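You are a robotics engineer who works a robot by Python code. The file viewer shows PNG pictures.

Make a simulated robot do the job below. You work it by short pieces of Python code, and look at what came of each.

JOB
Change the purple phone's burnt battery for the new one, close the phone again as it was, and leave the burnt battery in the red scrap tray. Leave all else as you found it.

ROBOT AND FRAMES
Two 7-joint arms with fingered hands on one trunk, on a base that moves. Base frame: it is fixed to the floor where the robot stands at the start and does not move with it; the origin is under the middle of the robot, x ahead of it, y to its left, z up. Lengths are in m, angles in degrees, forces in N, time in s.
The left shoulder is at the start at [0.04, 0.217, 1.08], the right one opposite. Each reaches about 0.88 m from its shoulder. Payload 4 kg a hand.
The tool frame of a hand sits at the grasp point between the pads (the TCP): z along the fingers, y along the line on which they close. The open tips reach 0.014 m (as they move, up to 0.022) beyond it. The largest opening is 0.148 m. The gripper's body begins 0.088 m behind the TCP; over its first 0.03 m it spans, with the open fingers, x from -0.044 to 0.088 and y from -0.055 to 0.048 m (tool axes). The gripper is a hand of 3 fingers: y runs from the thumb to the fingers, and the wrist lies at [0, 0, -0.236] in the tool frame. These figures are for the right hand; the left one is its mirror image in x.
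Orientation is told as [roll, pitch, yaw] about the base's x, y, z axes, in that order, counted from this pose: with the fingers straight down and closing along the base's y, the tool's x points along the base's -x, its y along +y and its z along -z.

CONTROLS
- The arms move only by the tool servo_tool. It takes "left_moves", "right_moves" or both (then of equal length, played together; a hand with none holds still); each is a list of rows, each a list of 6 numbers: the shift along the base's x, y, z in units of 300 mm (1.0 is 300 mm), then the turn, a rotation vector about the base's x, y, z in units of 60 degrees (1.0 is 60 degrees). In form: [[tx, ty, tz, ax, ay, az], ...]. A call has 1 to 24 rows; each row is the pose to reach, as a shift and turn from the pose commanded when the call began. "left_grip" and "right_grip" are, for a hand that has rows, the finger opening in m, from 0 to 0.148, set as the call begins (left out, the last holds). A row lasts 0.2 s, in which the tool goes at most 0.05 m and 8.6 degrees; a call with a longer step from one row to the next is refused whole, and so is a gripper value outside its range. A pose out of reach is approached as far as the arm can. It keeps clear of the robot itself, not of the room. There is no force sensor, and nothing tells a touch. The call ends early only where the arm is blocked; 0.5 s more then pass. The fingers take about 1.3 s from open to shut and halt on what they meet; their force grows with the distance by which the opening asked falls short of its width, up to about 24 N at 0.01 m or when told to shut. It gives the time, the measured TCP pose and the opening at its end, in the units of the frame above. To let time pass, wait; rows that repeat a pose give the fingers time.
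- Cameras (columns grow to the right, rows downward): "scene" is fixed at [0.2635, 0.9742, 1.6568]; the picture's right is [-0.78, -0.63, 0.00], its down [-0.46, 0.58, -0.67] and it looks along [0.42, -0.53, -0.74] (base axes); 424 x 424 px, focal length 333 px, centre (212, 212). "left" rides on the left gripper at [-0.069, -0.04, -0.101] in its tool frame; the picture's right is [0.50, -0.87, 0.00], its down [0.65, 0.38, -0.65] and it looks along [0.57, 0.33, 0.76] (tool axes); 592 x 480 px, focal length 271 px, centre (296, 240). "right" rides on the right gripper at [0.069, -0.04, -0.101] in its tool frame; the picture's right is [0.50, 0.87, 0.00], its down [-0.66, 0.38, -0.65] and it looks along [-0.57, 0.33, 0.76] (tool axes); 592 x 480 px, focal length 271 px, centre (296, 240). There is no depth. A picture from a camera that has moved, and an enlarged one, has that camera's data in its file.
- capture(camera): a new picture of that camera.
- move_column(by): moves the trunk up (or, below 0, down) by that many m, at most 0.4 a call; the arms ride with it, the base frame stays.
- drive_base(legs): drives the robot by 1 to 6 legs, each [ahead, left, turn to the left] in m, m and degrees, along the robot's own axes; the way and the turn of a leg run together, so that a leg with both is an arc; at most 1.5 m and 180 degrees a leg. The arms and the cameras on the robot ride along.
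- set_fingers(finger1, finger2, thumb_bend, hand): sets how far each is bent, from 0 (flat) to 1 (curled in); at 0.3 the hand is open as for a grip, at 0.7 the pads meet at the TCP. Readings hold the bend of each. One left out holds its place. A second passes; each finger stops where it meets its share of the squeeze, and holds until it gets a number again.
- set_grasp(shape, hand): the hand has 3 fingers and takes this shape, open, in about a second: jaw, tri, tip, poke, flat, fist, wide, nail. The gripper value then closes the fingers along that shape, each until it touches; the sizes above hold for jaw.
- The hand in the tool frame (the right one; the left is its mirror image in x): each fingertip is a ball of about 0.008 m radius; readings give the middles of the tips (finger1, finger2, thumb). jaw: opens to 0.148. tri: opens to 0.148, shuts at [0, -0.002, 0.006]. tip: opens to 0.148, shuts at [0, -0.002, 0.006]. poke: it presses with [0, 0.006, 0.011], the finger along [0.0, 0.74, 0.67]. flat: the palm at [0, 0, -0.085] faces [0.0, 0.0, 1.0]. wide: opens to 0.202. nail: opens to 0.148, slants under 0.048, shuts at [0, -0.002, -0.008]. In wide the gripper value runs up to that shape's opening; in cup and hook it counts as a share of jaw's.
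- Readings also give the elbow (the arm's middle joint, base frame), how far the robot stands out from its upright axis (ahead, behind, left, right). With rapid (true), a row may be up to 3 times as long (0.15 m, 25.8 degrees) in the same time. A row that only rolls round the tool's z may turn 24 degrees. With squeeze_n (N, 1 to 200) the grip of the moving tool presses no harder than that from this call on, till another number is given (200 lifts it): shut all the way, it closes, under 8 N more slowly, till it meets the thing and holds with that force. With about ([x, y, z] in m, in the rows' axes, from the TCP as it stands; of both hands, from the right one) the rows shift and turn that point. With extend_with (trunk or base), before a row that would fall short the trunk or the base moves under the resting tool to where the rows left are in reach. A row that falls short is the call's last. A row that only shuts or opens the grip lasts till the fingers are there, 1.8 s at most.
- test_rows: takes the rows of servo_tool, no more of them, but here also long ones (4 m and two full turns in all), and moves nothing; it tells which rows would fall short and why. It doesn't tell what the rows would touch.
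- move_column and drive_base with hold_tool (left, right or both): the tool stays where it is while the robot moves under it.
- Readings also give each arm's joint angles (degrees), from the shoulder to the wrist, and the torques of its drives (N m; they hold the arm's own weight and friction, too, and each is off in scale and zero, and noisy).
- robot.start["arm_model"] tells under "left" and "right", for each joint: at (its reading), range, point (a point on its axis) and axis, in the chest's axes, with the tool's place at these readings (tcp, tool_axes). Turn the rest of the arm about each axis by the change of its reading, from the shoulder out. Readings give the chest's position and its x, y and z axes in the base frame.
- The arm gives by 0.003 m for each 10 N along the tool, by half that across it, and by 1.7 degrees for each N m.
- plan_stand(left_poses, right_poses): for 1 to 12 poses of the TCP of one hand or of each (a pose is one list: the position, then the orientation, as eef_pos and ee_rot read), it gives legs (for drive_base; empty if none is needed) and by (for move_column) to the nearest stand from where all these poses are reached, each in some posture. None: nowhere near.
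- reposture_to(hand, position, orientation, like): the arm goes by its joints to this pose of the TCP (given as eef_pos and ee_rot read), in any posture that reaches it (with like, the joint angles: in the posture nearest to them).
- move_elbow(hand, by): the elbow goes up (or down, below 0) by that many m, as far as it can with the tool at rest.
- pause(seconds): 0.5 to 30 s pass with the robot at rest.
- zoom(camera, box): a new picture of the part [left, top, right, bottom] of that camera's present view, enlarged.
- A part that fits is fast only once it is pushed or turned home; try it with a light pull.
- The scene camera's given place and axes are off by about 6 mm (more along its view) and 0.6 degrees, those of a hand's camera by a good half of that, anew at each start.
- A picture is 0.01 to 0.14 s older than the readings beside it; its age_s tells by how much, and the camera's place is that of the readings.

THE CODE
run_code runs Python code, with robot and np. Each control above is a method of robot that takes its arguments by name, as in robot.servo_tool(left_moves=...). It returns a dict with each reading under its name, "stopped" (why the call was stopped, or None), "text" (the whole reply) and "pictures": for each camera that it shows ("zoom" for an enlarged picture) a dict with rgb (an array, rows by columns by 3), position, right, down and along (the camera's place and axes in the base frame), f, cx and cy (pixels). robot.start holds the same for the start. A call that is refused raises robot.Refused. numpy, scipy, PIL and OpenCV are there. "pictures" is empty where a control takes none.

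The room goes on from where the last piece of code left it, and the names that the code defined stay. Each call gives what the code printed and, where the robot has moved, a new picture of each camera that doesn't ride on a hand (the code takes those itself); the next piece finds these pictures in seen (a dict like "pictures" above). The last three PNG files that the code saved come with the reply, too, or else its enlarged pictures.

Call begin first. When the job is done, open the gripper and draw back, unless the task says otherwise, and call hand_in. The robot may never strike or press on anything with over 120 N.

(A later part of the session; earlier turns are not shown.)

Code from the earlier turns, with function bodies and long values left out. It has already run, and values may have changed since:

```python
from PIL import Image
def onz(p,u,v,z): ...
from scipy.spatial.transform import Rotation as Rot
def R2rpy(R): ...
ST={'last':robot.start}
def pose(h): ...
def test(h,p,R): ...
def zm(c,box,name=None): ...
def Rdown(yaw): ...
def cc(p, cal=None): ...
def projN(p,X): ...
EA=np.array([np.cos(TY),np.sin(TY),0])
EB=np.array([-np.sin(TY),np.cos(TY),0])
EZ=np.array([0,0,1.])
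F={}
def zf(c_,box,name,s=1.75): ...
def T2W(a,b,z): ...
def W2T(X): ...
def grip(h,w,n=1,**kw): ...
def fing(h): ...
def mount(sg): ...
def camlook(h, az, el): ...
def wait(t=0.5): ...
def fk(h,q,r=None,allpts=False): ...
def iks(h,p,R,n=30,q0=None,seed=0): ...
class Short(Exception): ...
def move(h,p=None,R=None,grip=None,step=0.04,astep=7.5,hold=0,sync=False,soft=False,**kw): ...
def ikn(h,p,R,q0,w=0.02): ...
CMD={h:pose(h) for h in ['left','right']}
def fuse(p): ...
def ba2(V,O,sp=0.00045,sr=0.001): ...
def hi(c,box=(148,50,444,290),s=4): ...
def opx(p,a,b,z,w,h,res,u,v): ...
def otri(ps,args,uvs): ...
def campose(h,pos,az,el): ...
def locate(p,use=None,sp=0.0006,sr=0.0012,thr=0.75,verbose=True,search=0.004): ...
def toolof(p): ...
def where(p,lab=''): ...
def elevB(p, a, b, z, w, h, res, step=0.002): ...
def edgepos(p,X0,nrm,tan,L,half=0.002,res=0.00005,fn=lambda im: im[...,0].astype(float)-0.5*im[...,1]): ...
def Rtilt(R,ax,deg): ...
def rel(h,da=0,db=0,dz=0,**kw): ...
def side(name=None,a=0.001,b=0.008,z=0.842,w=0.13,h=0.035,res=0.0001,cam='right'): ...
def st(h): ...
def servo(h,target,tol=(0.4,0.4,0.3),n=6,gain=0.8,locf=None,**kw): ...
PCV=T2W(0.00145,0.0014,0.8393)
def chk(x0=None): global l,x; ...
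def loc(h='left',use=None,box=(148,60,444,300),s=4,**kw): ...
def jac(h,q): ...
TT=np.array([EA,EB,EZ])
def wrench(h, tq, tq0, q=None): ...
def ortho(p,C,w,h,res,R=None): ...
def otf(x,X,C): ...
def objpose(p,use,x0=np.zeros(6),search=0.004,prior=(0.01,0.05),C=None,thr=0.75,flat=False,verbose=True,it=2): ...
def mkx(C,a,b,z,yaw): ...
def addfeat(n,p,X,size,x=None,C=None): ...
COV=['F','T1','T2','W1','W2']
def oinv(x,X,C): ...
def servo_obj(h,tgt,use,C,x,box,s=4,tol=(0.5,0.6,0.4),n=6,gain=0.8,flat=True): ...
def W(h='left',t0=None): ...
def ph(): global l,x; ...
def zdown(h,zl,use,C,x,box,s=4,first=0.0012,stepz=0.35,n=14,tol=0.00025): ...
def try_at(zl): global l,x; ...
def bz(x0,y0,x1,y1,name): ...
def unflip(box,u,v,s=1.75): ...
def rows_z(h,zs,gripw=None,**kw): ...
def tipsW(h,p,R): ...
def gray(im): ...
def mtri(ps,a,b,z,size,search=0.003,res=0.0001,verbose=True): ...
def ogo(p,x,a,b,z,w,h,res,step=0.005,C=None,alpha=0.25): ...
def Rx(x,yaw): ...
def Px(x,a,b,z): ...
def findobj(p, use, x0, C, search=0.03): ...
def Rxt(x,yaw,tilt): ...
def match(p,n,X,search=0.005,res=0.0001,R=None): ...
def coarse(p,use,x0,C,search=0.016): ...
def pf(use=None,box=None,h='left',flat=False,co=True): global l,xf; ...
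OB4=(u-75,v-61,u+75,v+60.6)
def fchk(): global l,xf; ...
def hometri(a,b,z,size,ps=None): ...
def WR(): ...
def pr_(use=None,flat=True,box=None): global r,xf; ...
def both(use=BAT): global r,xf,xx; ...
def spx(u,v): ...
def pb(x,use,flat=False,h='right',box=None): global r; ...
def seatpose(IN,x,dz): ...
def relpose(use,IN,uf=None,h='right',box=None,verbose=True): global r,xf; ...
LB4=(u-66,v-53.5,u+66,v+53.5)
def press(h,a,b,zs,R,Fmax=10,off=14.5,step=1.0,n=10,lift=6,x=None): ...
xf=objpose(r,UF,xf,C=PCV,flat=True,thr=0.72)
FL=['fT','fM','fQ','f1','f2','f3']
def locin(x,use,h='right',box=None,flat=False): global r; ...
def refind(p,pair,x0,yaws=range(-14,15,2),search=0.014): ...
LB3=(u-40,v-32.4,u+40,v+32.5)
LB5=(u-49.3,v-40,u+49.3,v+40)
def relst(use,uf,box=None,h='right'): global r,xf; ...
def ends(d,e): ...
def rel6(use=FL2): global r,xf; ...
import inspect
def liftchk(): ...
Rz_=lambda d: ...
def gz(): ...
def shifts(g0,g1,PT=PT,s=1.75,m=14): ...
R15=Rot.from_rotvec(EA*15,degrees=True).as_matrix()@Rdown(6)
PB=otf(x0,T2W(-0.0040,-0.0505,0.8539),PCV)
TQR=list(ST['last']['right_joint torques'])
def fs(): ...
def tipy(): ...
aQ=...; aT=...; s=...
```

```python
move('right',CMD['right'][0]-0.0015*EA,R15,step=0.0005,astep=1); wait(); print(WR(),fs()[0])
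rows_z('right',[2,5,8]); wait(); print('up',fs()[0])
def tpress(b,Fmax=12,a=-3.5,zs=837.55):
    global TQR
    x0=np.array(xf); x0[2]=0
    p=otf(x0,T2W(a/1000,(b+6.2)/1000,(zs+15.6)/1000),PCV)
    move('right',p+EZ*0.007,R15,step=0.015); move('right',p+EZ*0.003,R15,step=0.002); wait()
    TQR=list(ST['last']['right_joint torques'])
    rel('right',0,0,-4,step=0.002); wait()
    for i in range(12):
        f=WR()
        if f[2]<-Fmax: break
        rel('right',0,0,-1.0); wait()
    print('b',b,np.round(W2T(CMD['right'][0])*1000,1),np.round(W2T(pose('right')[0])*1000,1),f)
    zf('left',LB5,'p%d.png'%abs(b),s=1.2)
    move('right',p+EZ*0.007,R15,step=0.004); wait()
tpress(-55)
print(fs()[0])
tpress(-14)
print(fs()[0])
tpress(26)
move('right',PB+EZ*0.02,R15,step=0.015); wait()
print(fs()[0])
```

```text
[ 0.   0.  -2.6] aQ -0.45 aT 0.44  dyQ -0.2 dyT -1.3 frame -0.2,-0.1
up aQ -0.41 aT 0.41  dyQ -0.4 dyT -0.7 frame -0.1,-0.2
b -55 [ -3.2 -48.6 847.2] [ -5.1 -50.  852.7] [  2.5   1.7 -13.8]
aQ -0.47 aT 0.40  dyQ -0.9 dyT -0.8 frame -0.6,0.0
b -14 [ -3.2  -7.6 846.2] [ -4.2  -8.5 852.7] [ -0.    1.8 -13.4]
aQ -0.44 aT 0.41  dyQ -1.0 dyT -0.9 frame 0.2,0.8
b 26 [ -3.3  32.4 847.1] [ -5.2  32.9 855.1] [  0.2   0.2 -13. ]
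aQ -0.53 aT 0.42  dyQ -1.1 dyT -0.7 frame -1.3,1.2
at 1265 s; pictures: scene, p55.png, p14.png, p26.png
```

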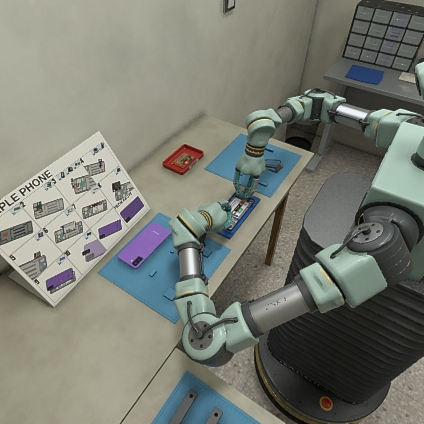

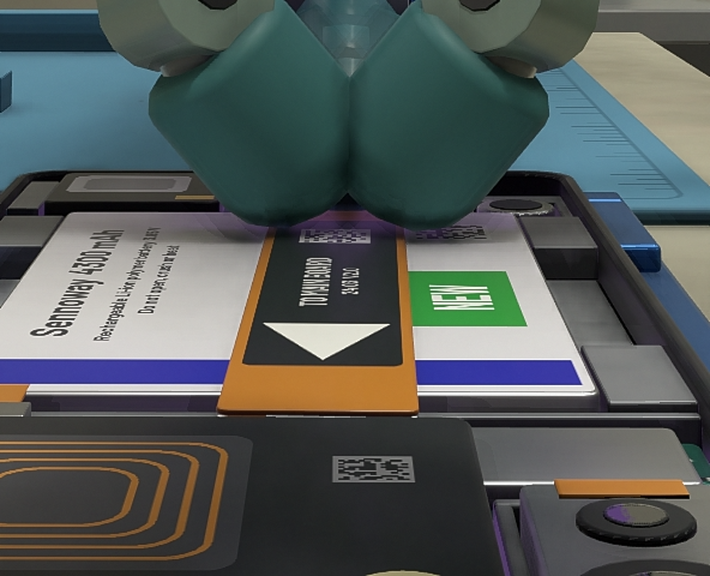

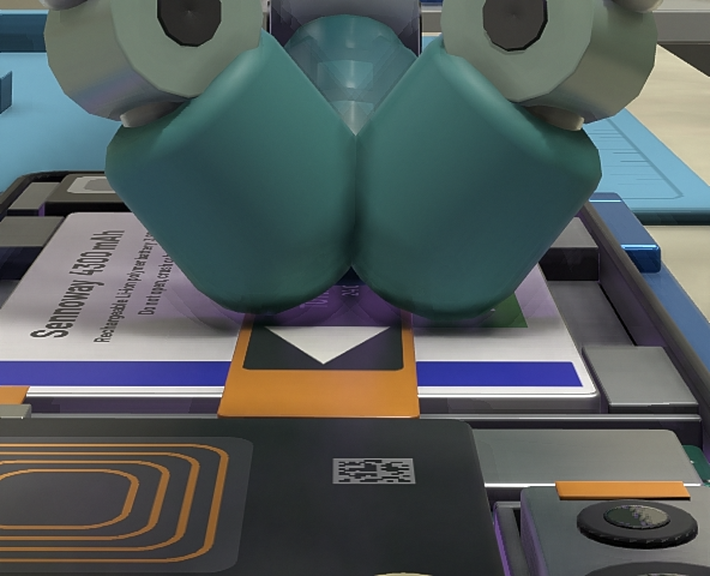

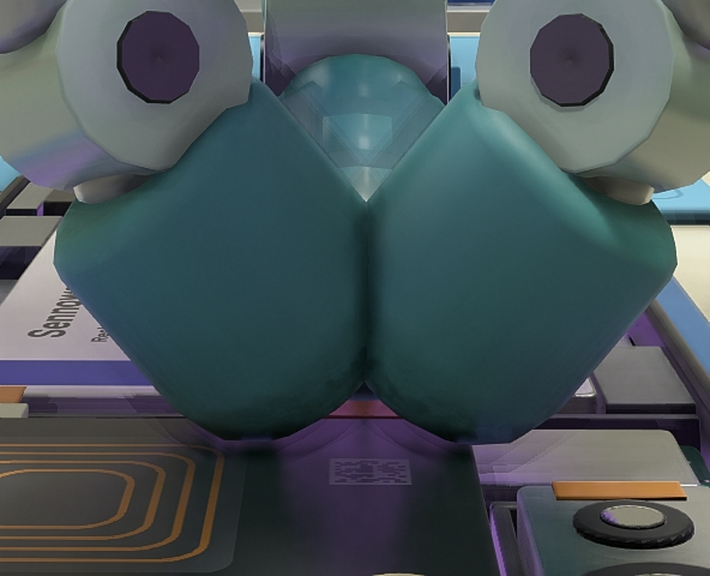

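```python
move('right',T2W(-0.0032,-0.0503,0.8565),R15,step=0.005); wait()
TQR=list(ST['last']['right_joint torques'])
for i in range(9):
    rel('right',0,0,-0.5); wait(); f=WR(); ty=tipy()
    if ty>=176: break
print(np.round(W2T(CMD['right'][0])*1000,1),f,ty,fs()[0])
for da in [0.5]*5+[-0.5]*8+[0.5]*3:
    rel('right',da,0,0); wait(); print(np.round(W2T(CMD['right'][0])*1000,1),np.round(W2T(pose('right')[0])*1000,1),WR(),tipy(),fs()[0])
rows_z('right',[2,5,8]); wait(); print('up',fs()[0])
```

```text
[ -3.2 -50.3 854. ] [ 0.5 -0.1  0.2] 176 aQ -0.54 aT 0.41  dyQ -1.0 dyT -0.7 frame -0.8,1.4
[ -2.7 -50.3 854. ] [ -3.2 -50.7 853.3] [ 0.2 -0.8  1.4] 176 aQ -0.54 aT 0.41  dyQ -1.0 dyT -0.7 frame -0.8,1.4
[ -2.2 -50.3 854. ] [ -3.1 -50.8 853.3] [-2.2 -1.5  0.9] 176 aQ -0.55 aT 0.42  dyQ -1.0 dyT -0.7 frame -0.8,1.4
[ -1.7 -50.3 854. ] [ -2.8 -50.7 854.1] [0.6 0.1 0.1] 171 aQ -0.54 aT 0.42  dyQ -1.1 dyT -0.7 frame -0.8,1.5
[ -1.2 -50.3 854. ] [ -2.8 -50.6 853.8] [-0.1 -0.7  1.7] 173 aQ -0.55 aT 0.41  dyQ -1.1 dyT -0.7 frame -0.9,1.5
[ -0.7 -50.3 854. ] [ -1.7 -50.5 854.5] [ 0.4 -0.4 -0.3] 172 aQ -0.54 aT 0.41  dyQ -1.0 dyT -0.7 frame -0.9,1.4
[ -1.2 -50.3 854. ] [ -1.9 -50.4 854.4] [-1.9 -0.5  2. ] 173 aQ -0.53 aT 0.41  dyQ -1.0 dyT -0.7 frame -0.8,1.4
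[ -1.7 -50.3 854. ] [ -2.5 -50.9 854.1] [ 0.5 -1.3  1.4] 174 aQ -0.53 aT 0.42  dyQ -1.0 dyT -0.7 frame -0.8,1.4
[ -2.2 -50.3 854. ] [ -4.8 -51.  854.1] [ 0.1  0.9 -0. ] 176 aQ -0.53 aT 0.42  dyQ -1.0 dyT -0.8 frame -0.8,1.5
[ -2.7 -50.3 854. ] [ -5.4 -51.3 853.3] [ 0.5 -0.7  0.1] 170 aQ -0.55 aT 0.41  dyQ -1.1 dyT -0.7 frame -0.8,1.4
[ -3.2 -50.3 854. ] [ -5.6 -51.5 853.6] [ 0.5 -0.9  0.6] 171 aQ -0.54 aT 0.41  dyQ -1.0 dyT -0.7 frame -0.8,1.5
[ -3.7 -50.3 854. ] [ -5.5 -51.4 853.7] [0.3 0.2 0.5] 170 aQ -0.53 aT 0.42  dyQ -1.0 dyT -0.7 frame -0.8,1.4
[ -4.2 -50.3 854. ] [ -5.8 -52.1 854.8] [-0.3 -0.6  1.4] 173 aQ -0.53 aT 0.42  dyQ -0.9 dyT -0.7 frame -0.7,1.4
[ -4.7 -50.3 854. ] [ -5.8 -52.  854.8] [-0.9 -1.1  1.3] 173 aQ -0.55 aT 0.42  dyQ -1.0 dyT -0.7 frame -0.7,1.6
[ -4.2 -50.3 854. ] [ -5.3 -51.  855. ] [ 0.8  0.5 -0.4] 170 aQ -0.55 aT 0.41  dyQ -0.9 dyT -0.7 frame -0.8,1.5
[ -3.7 -50.3 854. ] [ -4.6 -51.1 854.9] [1.4 0.2 0.3] 169 aQ -0.54 aT 0.41  dyQ -1.0 dyT -0.7 frame -0.8,1.5
[ -3.2 -50.3 854. ] [ -4.7 -51.1 854.8] [-0.3 -0.5  1.1] 170 aQ -0.53 aT 0.42  dyQ -1.0 dyT -0.7 frame -0.7,1.5
up aQ -0.53 aT 0.42  dyQ -1.0 dyT -0.7 frame -0.7,1.5
at 1288 s; pictures: scene, 4068_zoom.png, 4069_zoom.png, 4072_zoom.png
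```

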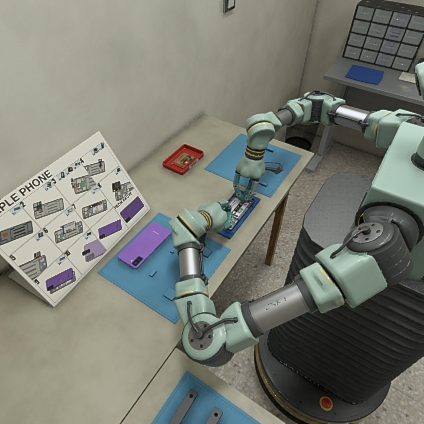

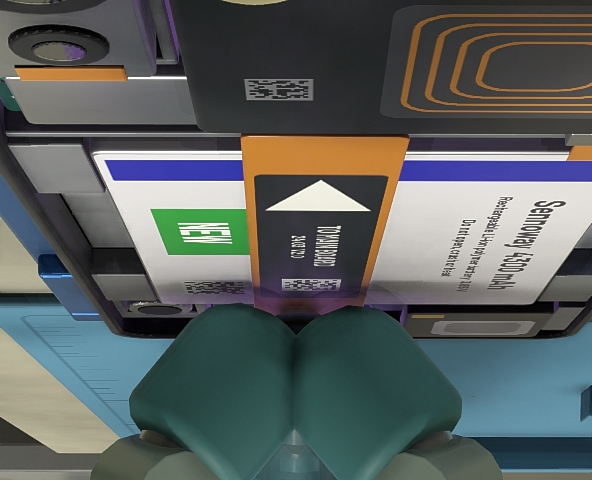

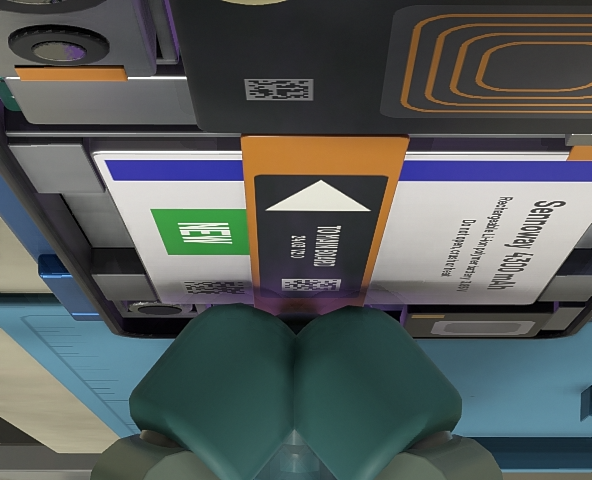

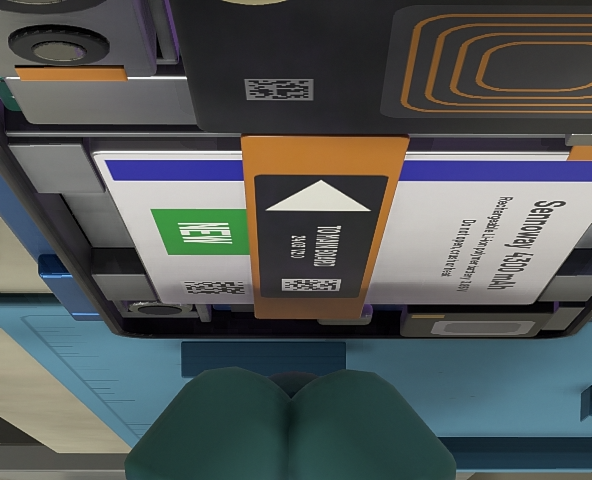

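```python
move('right',T2W(-0.0032,-0.0503,0.8555),R15,step=0.003); wait()
TQR=list(ST['last']['right_joint torques'])
move('right',T2W(-0.0032,-0.0503,0.8531),R15,step=0.0006); wait()
print(np.round(W2T(CMD['right'][0])*1000,1),WR(),tipy(),fs()[0])
for da in [0.6]*5+[-0.6]*8+[0.6]*3:
    rel('right',da,0,0); wait(); print(np.round(W2T(CMD['right'][0])*1000,1),np.round(W2T(pose('right')[0])*1000,1),WR(),tipy(),fs()[0])
rows_z('right',[2,5,8]); wait(); print('up',fs()[0])
zf('left',LB5,'b.png')
```

```text
[ -3.2 -50.3 853.1] [-1.   1.3 -0.9] 180 aQ -0.50 aT 0.42  dyQ -0.5 dyT -1.1 frame -0.6,1.4
[ -2.6 -50.3 853.1] [ -4.6 -50.7 853.7] [ 1.5  0.5 -2.3] 179 aQ -0.51 aT 0.43  dyQ -0.3 dyT -1.3 frame -0.6,1.3
[ -2.  -50.3 853.1] [ -3.1 -51.8 853.5] [ 1.1  0.6 -2.4] 178 aQ -0.47 aT 0.40  dyQ -0.3 dyT -1.2 frame -0.7,1.2
[ -1.4 -50.3 853.1] [ -1.5 -51.  853.1] [-0.3  0.9  0.5] 178 aQ -0.53 aT 0.40  dyQ -0.8 dyT -1.1 frame -1.2,1.2
[ -0.8 -50.3 853.1] [ -1.5 -51.  853.1] [-0.3  0.3 -0.7] 179 aQ -0.53 aT 0.42  dyQ -0.9 dyT -1.2 frame -1.1,1.2
[ -0.2 -50.3 853.1] [ -0.4 -51.6 854.9] [-0.7 -0.   1.2] 173 aQ -0.53 aT 0.43  dyQ -1.0 dyT -0.7 frame -1.1,1.1
[ -0.8 -50.3 853.1] [ -2.6 -51.4 853.5] [-1.1  0.3  0.8] 176 aQ -0.55 aT 0.42  dyQ -1.0 dyT -0.7 frame -0.8,1.5
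[ -1.4 -50.3 853.1] [ -3.2 -50.8 853.4] [ 2.1 -0.2  0.5] 177 aQ -0.53 aT 0.42  dyQ -1.0 dyT -0.7 frame -0.7,1.4
[ -2.  -50.3 853.1] [ -2.6 -51.8 854.2] [-0.1  0.7 -1.1] 177 aQ -0.55 aT 0.43  dyQ -0.7 dyT -1.2 frame -0.8,1.4
[ -2.6 -50.3 853.1] [ -4. -52. 853.] [0.5 1.4 0.6] 178 aQ -0.56 aT 0.42  dyQ -0.7 dyT -1.1 frame -0.9,1.5
[ -3.2 -50.3 853.1] [ -4.7 -52.  853.1] [-0.3  1.5 -1.9] 181 aQ -0.57 aT 0.48  dyQ -0.6 dyT -1.3 frame -1.0,1.3
[ -3.8 -50.3 853.1] [ -5.3 -52.  853.7] [ 0.9  1.  -0.3] 178 aQ -0.55 aT 0.44  dyQ -0.9 dyT -1.0 frame -1.3,1.1
[ -4.4 -50.3 853.1] [ -7.2 -51.3 853.4] [0.3 0.9 0.5] 173 aQ -0.51 aT 0.45  dyQ -1.1 dyT -0.6 frame -0.7,1.4
[ -5.  -50.3 853.1] [ -7.3 -51.3 853.4] [ 0.8  1.2 -0.3] 173 aQ -0.53 aT 0.42  dyQ -1.0 dyT -0.7 frame -0.9,1.4
[ -4.4 -50.3 853.1] [ -7.  -51.3 853.1] [0.9 0.6 0. ] 174 aQ -0.54 aT 0.41  dyQ -1.0 dyT -0.8 frame -0.9,1.5
[ -3.8 -50.3 853.1] [ -4.5 -50.5 854.2] [1.  1.6 0.5] 172 aQ -0.54 aT 0.42  dyQ -1.0 dyT -0.7 frame -0.9,1.4
[ -3.2 -50.3 853.1] [ -4.3 -50.4 853.9] [ 0.3  1.1 -0.7] 174 aQ -0.53 aT 0.42  dyQ -1.0 dyT -0.7 frame -0.9,1.4
up aQ -0.53 aT 0.42  dyQ -1.0 dyT -0.7 frame -0.9,1.4
at 1309 s; pictures: scene, b.png
```

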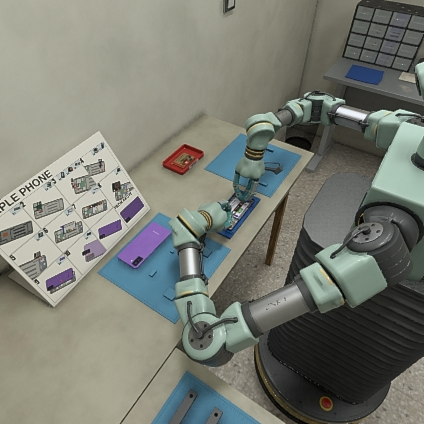

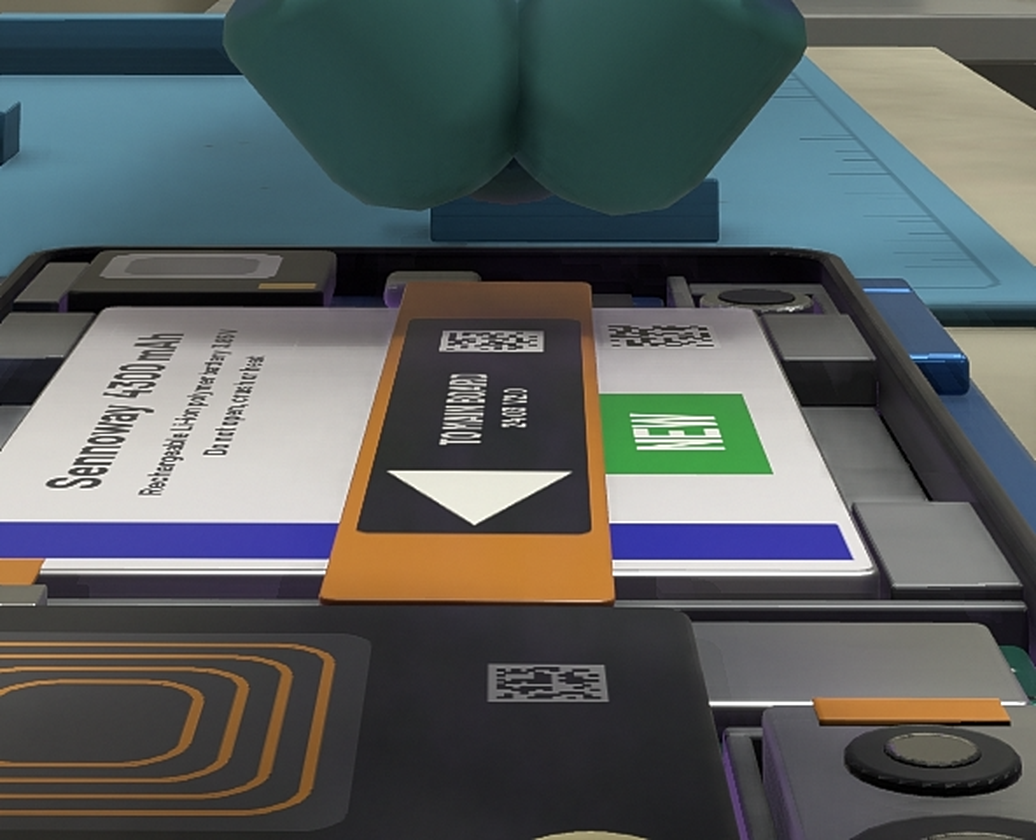

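```python
rel('right',0,0,12,step=0.006)
grip('right',0.148,n=8); wait()
move('right',T2W(0.0,-0.03,0.872),Rdown(6),step=0.015); wait(); wait()
r=hi('right',(148,80,480,340),4)
xf=objpose(r,['vib','k1','k2','cC','cQ','cY','nS','nM','nT','nC','spg','spk','nQ'],xf,C=PCV,thr=0.72,flat=True)
for n in ['vib','k1','k2','cQ','cY','cC','spk','spg','cam','nN','nQ','nS','nM','nT','nC','nD']+FL:
    X=otf(xf,F[n],PCV); uv0=projN(r,X)
    if not(15<uv0[0]<r['rgb'].shape[1]-15 and 15<uv0[1]<r['rgb'].shape[0]-15): print(n,'out'); continue
    uv,s=match(r,n,X,search=0.003,R=Rot.from_rotvec(xf[3:]).as_matrix())
    print(n,round(float(s),2),np.round(TT@(onz(cc(r),*uv,X[2])-X)*1000,2)[:2])
Image.fromarray(r['rgb']).save('a.png')
```

```text
obj ['vib', 'k1', 'k2', 'cC', 'cQ', 'cY', 'nS', 'nM', 'nT', 'nC', 'spg', 'spk', 'nQ'] at [  2.64   2.86 838.74] shift [ 1.19  1.46 -0.56] yaw,pitch,roll [-0.08  0.   -0.  ] res 2.12
vib 0.81 [ 0.04 -0.01]
k1 0.95 [-0.09 -0.06]
k2 0.92 [-0.1  -0.06]
cQ 0.97 [ 0.01 -0.01]
cY 0.98 [ 0.01 -0.01]
cC 0.82 [0. 0.]
spk 0.95 [0.   0.01]
spg 0.92 [0.02 0.05]
cam 0.88 [ 0.02 -0.06]
nN 0.99 [0.02 0.01]
nQ 0.98 [-0.    0.01]
nS 0.98 [0.01 0.02]
nM 0.98 [0.01 0.03]
nT 0.94 [0.01 0.02]
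nC 0.99 [-0.02 -0.01]
nD 0.57 [-2.93  0.04]
fT 0.98 [0.46 0.  ]
fM 0.93 [0.04 0.02]
fQ 0.94 [-0.37  0.04]
f1 0.96 [0.2  0.03]
f2 0.94 [-0.04  0.04]
f3 0.99 [0.56 0.02]
at 1316 s; pictures: scene, a.png
```

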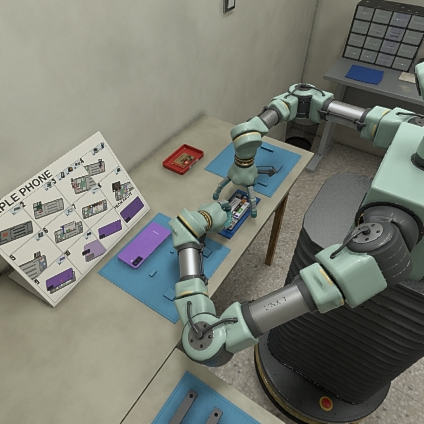

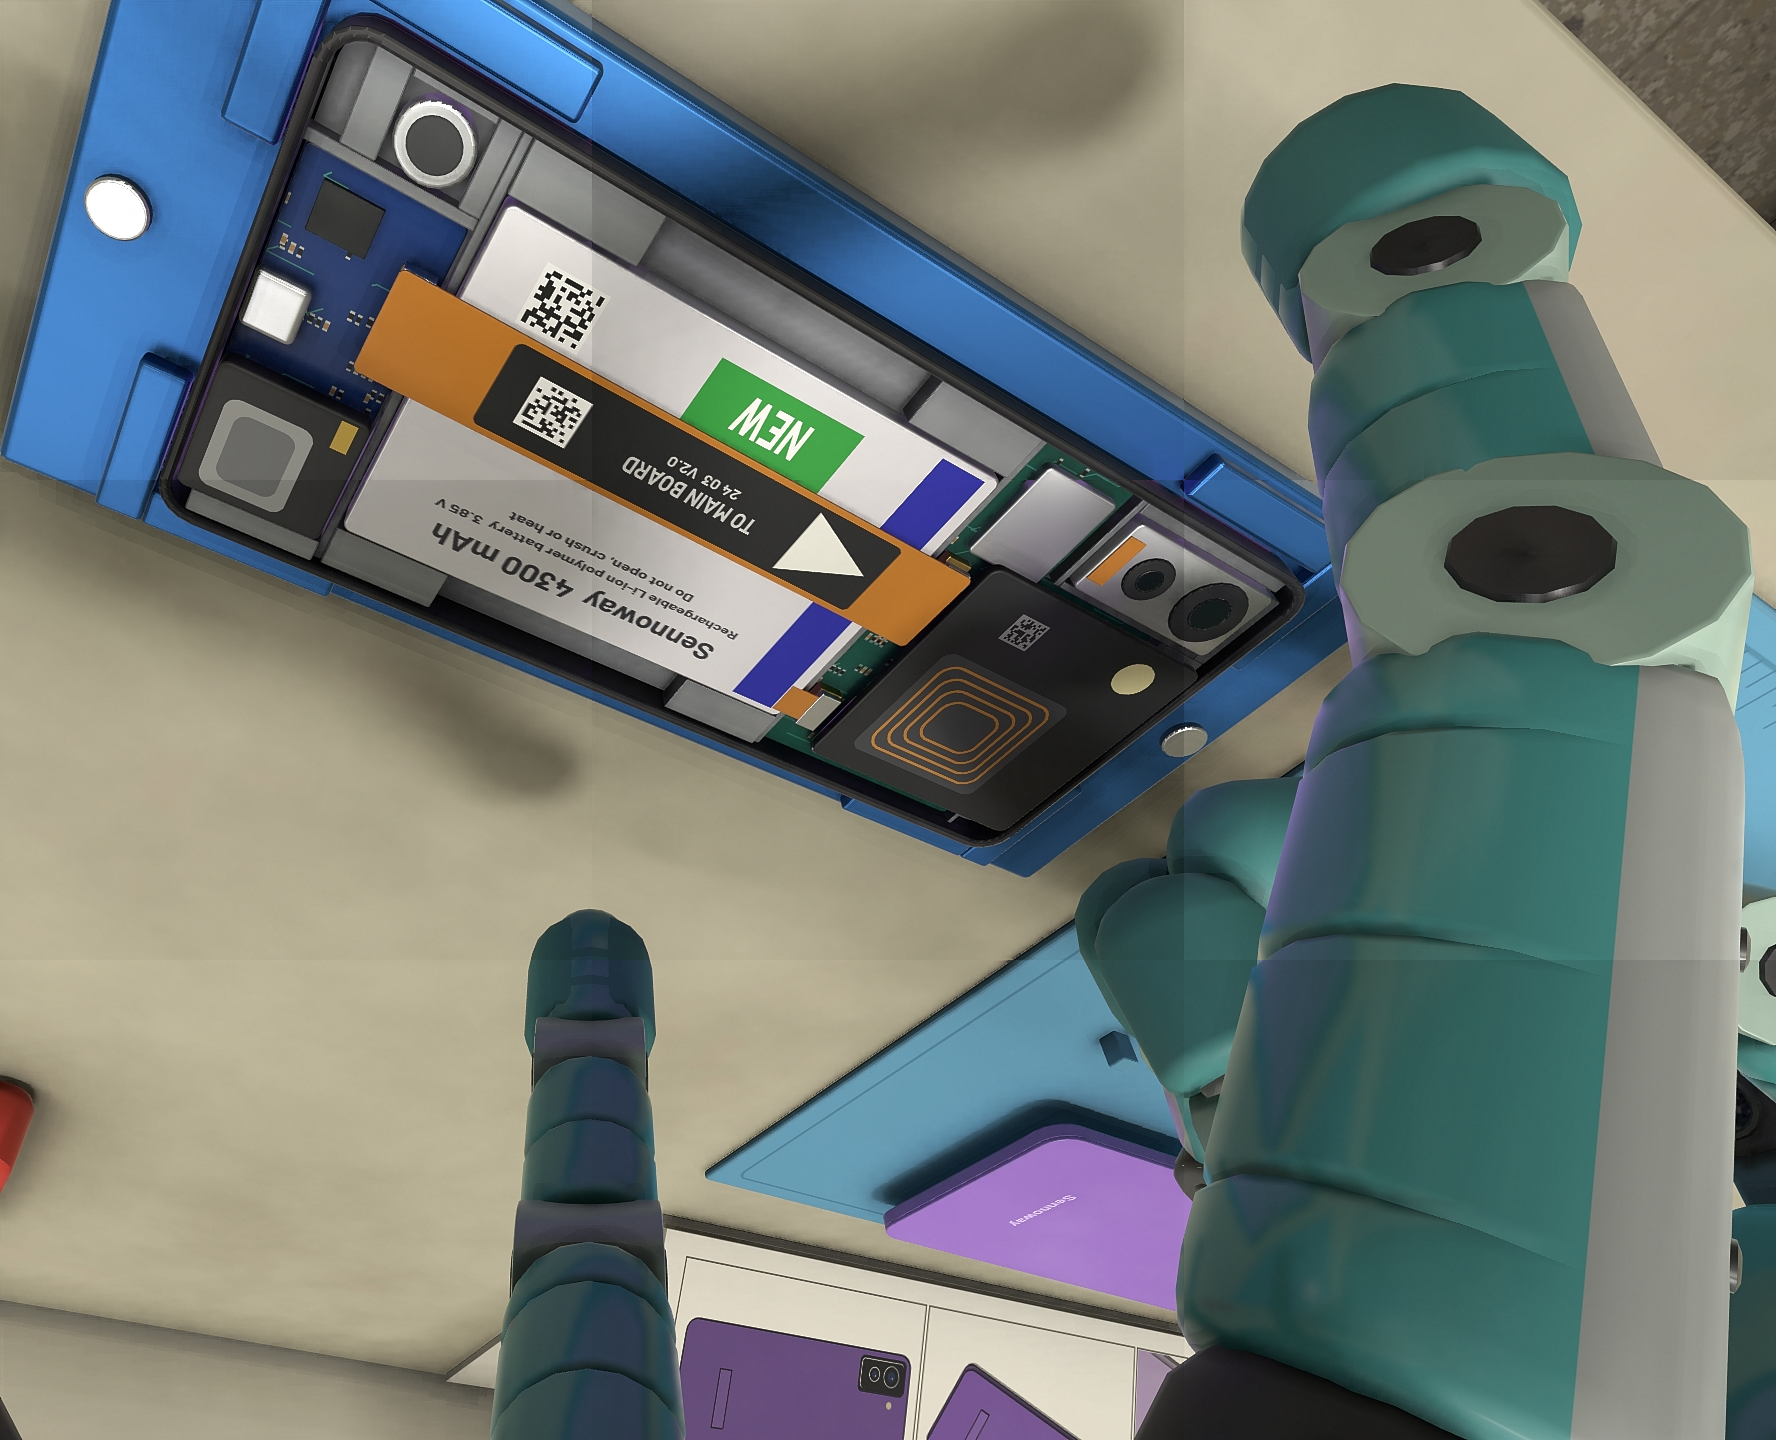

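```python
OPEN_IMG=r; XF_R=xf.copy()
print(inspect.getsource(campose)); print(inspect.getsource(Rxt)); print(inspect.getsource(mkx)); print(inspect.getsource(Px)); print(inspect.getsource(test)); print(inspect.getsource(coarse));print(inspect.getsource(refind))
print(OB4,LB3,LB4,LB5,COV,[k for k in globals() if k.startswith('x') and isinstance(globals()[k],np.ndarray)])
for n in COV+['L1','L2']: print(n,np.round(W2T(F[n])*1000,2))
print(ST['last']['left_joint angles'] if 'left_joint angles' in ST['last'] else ST['last'].keys())
```

```text
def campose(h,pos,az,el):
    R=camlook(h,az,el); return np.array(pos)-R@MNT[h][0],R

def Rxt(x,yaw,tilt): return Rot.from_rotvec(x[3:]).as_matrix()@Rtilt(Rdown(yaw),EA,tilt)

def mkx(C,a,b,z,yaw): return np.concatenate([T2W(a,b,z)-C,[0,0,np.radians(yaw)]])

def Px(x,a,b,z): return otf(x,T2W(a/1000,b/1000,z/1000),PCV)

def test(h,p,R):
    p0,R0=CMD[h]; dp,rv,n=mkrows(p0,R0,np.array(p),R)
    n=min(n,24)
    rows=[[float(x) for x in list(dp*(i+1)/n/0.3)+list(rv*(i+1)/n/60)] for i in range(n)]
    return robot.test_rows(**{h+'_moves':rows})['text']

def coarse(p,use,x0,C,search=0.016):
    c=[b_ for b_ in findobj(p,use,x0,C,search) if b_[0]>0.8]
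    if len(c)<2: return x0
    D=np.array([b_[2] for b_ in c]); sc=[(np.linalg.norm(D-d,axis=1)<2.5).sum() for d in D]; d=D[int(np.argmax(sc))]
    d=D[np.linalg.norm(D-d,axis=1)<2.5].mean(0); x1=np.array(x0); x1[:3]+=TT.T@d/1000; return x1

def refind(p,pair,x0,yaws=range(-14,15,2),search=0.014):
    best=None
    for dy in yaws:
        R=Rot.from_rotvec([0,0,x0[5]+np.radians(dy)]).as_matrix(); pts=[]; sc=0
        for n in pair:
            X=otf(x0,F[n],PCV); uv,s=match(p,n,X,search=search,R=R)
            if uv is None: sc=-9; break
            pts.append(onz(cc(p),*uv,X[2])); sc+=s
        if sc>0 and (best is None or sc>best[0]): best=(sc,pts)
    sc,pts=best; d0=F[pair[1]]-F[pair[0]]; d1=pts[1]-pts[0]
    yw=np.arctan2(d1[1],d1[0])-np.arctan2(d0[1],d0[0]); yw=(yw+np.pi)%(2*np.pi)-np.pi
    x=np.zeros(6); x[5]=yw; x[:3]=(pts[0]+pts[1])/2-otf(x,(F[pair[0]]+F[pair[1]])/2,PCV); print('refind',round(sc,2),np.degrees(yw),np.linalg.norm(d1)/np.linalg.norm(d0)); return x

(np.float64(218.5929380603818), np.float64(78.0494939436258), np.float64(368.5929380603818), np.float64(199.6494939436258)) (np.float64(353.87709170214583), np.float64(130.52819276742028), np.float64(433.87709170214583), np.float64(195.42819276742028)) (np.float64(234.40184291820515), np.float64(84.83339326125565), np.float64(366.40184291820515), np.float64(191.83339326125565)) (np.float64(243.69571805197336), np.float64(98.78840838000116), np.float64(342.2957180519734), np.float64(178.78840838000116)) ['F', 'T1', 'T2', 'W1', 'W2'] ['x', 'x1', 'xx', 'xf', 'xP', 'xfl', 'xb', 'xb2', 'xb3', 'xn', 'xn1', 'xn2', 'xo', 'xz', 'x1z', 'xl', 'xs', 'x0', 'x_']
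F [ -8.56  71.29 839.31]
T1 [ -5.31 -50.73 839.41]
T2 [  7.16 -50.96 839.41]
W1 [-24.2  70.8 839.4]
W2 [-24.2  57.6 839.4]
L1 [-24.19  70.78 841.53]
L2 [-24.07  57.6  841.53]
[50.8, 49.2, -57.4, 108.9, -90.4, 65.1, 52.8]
at 1316 s; pictures: none, as the robot has not moved
```

```python
pr_,Rr_=campose('right',T2W(0,-0.27,0.872),96,-11)
print(np.round(W2T(pr_)*1000,1))
move('right',T2W(0,-0.10,0.92),Rdown(6),grip=0.0,step=0.02)
move('right',pr_+EZ*0.04,Rr_,step=0.02); move('right',pr_,Rr_,step=0.015)
move('left',CMD['left'][0]+EZ*0.06+EB*0.04,step=0.03)
pC=T2W(0.1618,0.298,0.90)
print(test('left',pC+EZ*0.04,Rtilt(Rdown(185.8),EA,4)))
```

```text
[   0.  -142.8  891. ]
every row is in reach
left fingertips at the last pose, as now bent (base frame): [[0.814, 0.641, 0.933], [0.826, 0.643, 0.932], [0.819, 0.652, 0.935]]
at 1324 s; pictures: scene
```

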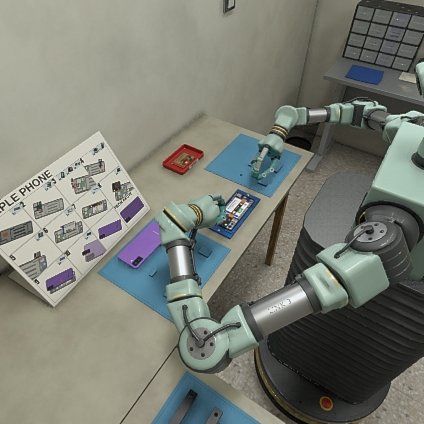

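```python
Rc=Rtilt(Rdown(185.8),EA,4)
move('left',pC+EZ*0.04,Rc,grip=0.098,step=0.025)
move('left',pC-EZ*0.02,Rc,step=0.015); wait(); wait()
l=hi('left',(120,40,480,340),3)
xc=mkx(PCV,0.1618,0.271,0.8328,0)
xc=coarse(l,COV,xc,PCV); xc=objpose(l,COV,xc,C=PCV,flat=True)
print(np.round(W2T(oinv(xc,toolof(l)[0],PCV))*1000,2))
Image.fromarray(l['rgb']).save('a.png')
```

```text
obj ['F', 'T1', 'T2', 'W1', 'W2'] at [161.39 270.2  835.64] shift [159.94 268.8   -3.66] yaw,pitch,roll [-0.61  0.    0.  ] res 0.48
[  2.07  28.21 883.86]
at 1330 s; pictures: scene, a.png
```

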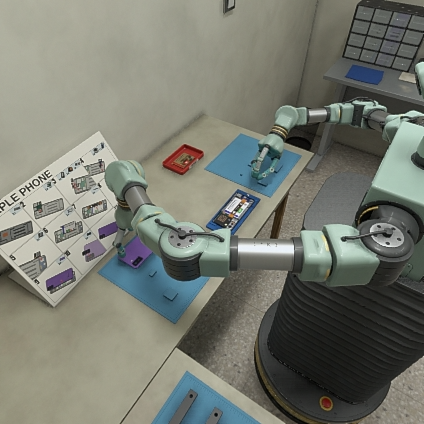

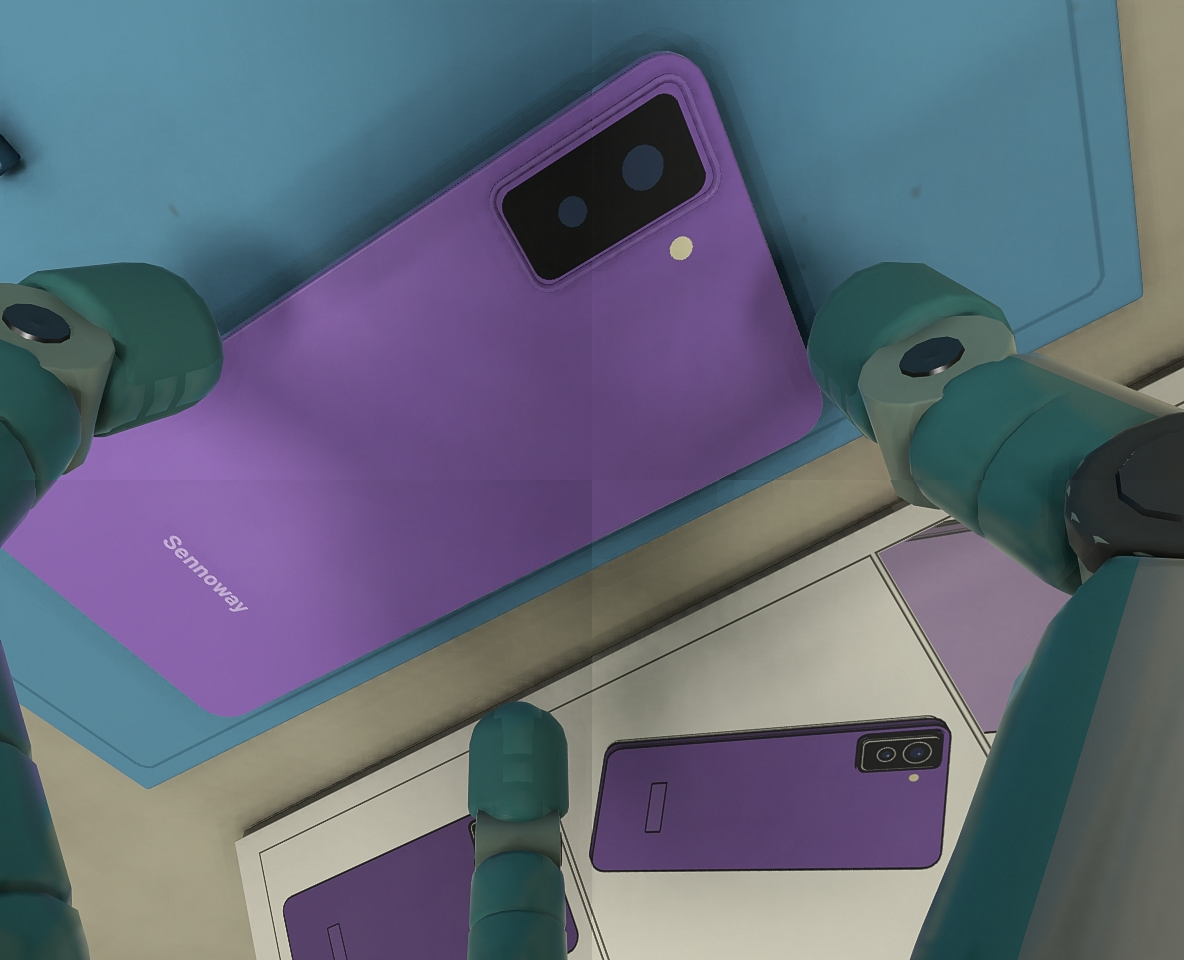

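```python
BC=(120,60,416,300)
move('left',Px(xc,1.45,28,862),Rxt(xc,186,4),step=0.008)
l,xc=servo_obj('left',(0.00145,0.028,0.858),COV,PCV,xc,BC,tol=(0.6,0.8,1.0),n=4)
print(np.round(W2T(PCV+xc[:3])*1000,2))
TQ1=list(ST['last']['left_joint torques'])
l,xc=servo_obj('left',(0.00145,0.028,0.8523),COV,PCV,xc,BC,tol=(0.6,0.8,0.4),n=6)
print(np.round(W2T(PCV+xc[:3])*1000,2),W()[0])
x2=objpose(l,COV,xc,C=PCV)
Image.fromarray(l['rgb']).save('a.png')
```

```text
in obj [  1.38  26.76 861.87] yaw [  -3.78    0.09 -173.8 ] cmd [161.67 296.8  858.34]
in obj [  1.28  27.08 859.29] yaw [  -3.8     0.06 -173.79] cmd [161.68 297.79 855.24]
in obj [  0.67  28.12 857.78] yaw [  -3.77    0.12 -173.8 ] cmd [161.69 298.53 854.21]
in obj [  2.01  28.04 857.58] yaw [  -3.8     0.15 -173.8 ] cmd [162.31 298.52 854.21]
[161.97 271.11 836.73]
in obj [  2.08  28.16 858.06] yaw [  -3.8     0.15 -173.79] cmd [162.31 298.52 854.21]
in obj [  1.19  28.22 852.98] yaw [  -3.8     0.11 -173.78] cmd [161.81 298.53 849.6 ]
in obj [  1.22  28.08 853.17] yaw [  -3.8     0.1  -173.79] cmd [161.81 298.53 849.05]
in obj [  1.12  28.36 852.05] yaw [  -3.83    0.14 -173.77] cmd [161.81 298.53 848.35]
[160.89 271.08 836.04] [ 0.4 -0.8 -1.1]
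obj ['F', 'T1', 'T2', 'W1', 'W2'] at [160.87 271.08 836.1 ] shift [159.42 269.68  -3.2 ] yaw,pitch,roll [-0.59 -0.12  0.07] res 0.13
at 1338 s; pictures: scene, a.png
```

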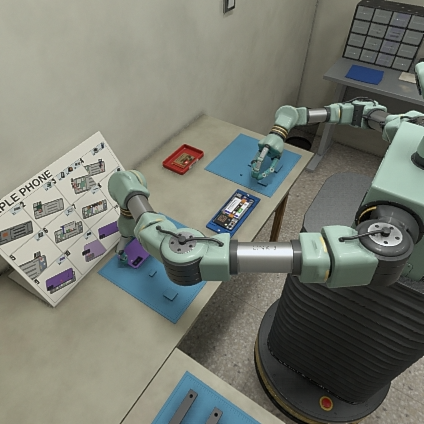

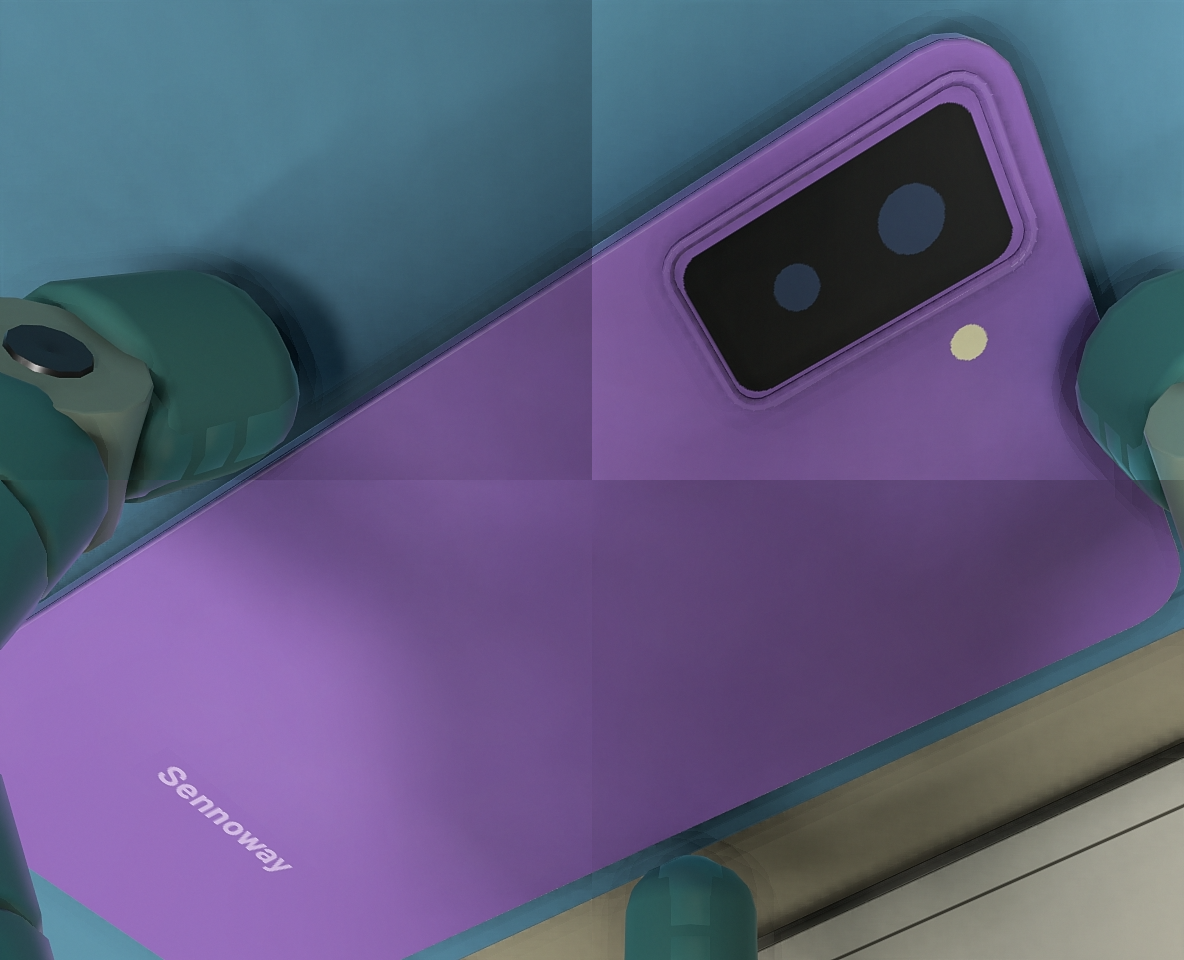

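```python
print(ST['last']['left_fingertips'])
r_=grip('left',0.0,n=1,squeeze_n=14); wait(); wait()
print({k:v for k,v in ST['last'].items() if k.startswith('left') and ('finger' in k or 'grip' in k or 'open' in k or 'bend' in k)},W()[0])
l=hi('left',BC,4); xc=coarse(l,COV,xc,PCV); xc=objpose(l,COV,xc,C=PCV)
print(np.round(W2T(oinv(xc,toolof(l)[0],PCV))*1000,2))
Image.fromarray(l['rgb']).save('a.png')
```

```text
[[-0.0484, 0.0288, 0.0066], [0.0488, 0.0289, 0.006], [-0.0005, -0.0573, 0.0056]]
{'left_grip_width': 0.0278, 'left_bend': [0.51, 0.51, 0.88], 'left_fingertips': [[-0.0413, 0.0168, 0.005], [0.0402, 0.0165, 0.0047], [0.0004, 0.007, -0.0023]]} [-0.3  0.5 -1.8]
obj ['F', 'T1', 'T2', 'W1', 'W2'] at [160.4  279.82 836.94] shift [158.95 278.42  -2.36] yaw,pitch,roll [ 0.24 -0.19  0.12] res 0.1
[  1.98  19.65 852.38]
at 1345 s; pictures: scene, a.png
```

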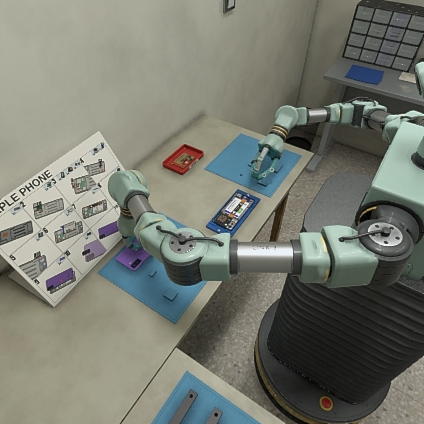

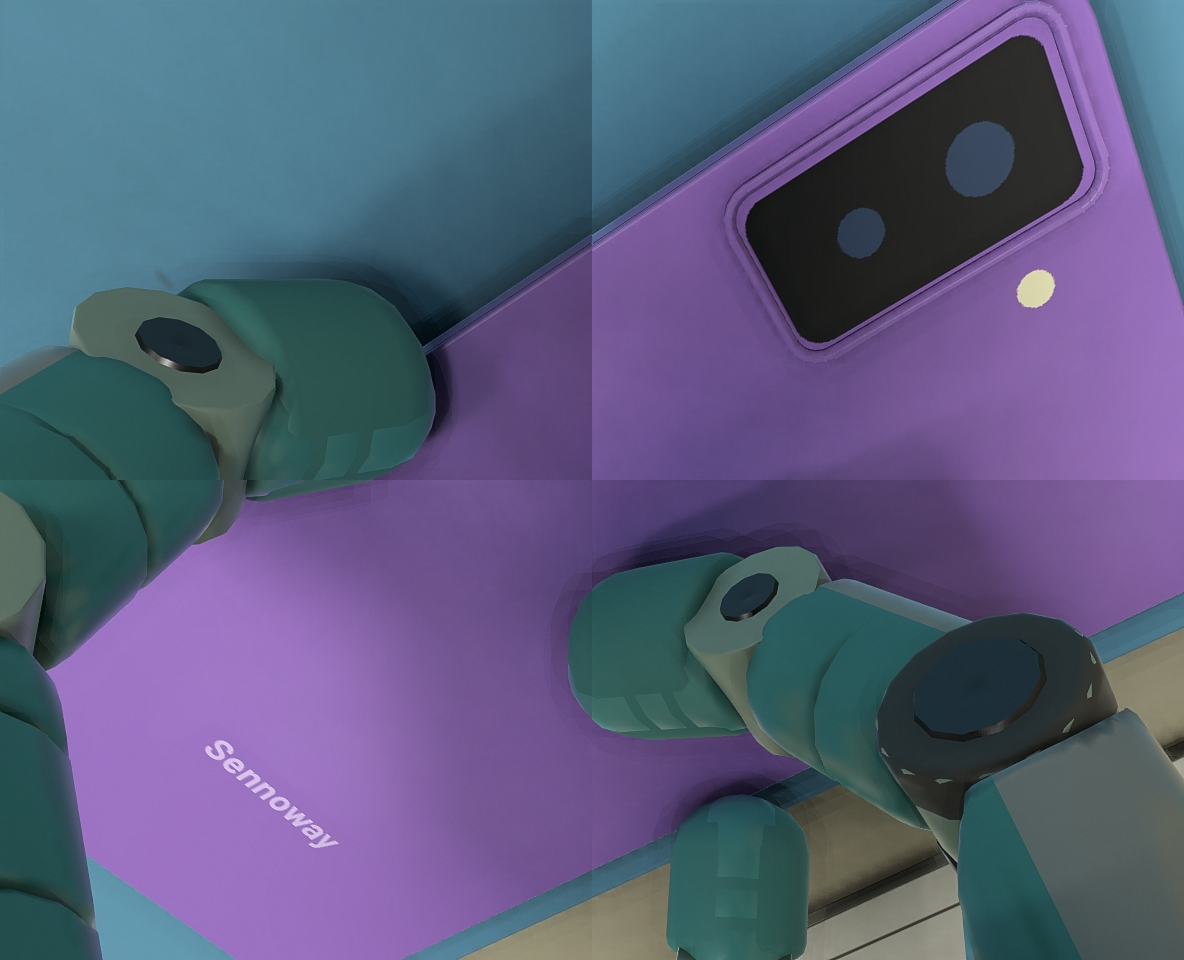

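```python
def inhand(xc,box=BC):
    global l
    l=hi('left',box,4); x=objpose(l,COV,xc,C=PCV); t,R=toolof(l)
    IN=(oinv(x,t,PCV),Rot.from_rotvec(x[3:]).inv().as_matrix()@R)
    print('   in hand',np.round(W2T(IN[0])*1000,2),np.round(R2rpy(IN[1]),2)); return x,IN
def predx(IN,h='left'):
    t,R=pose(h); Rm=R@IN[1].T
    return np.concatenate([t-Rm@(IN[0]-PCV)-PCV,Rot.from_matrix(Rm).as_rotvec()])
xc,INC=inhand(xc)
rows_z('left',[1,2,3,4]); wait()
xc,INC=inhand(predx(INC))
rows_z('left',[2,4,7,10]); wait(); wait()
xc,INC=inhand(predx(INC))
Image.fromarray(l['rgb']).save('a.png')
```

```text
obj ['F', 'T1', 'T2', 'W1', 'W2'] at [160.35 279.98 837.01] shift [158.9  278.58  -2.29] yaw,pitch,roll [ 0.21 -0.14  0.09] res 0.09
   in hand [  1.97  19.51 852.33] [  -3.72   -0.02 -174.59]
obj ['F', 'T1', 'T2', 'W1', 'W2'] at [161.86 280.8  839.28] shift [160.41 279.4   -0.02] yaw,pitch,roll [-0.13 -0.14 -0.36] res 0.1
   in hand [  1.76  19.02 852.46] [  -4.14   -0.03 -174.21]
obj ['F', 'T1', 'T2', 'W1', 'W2'] at [161.08 280.39 850.09] shift [159.63 278.99  10.79] yaw,pitch,roll [-0.2  -0.12 -0.43] res 0.1
   in hand [  1.76  19.   852.49] [  -4.22   -0.02 -174.21]
at 1359 s; pictures: scene, a.png
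```

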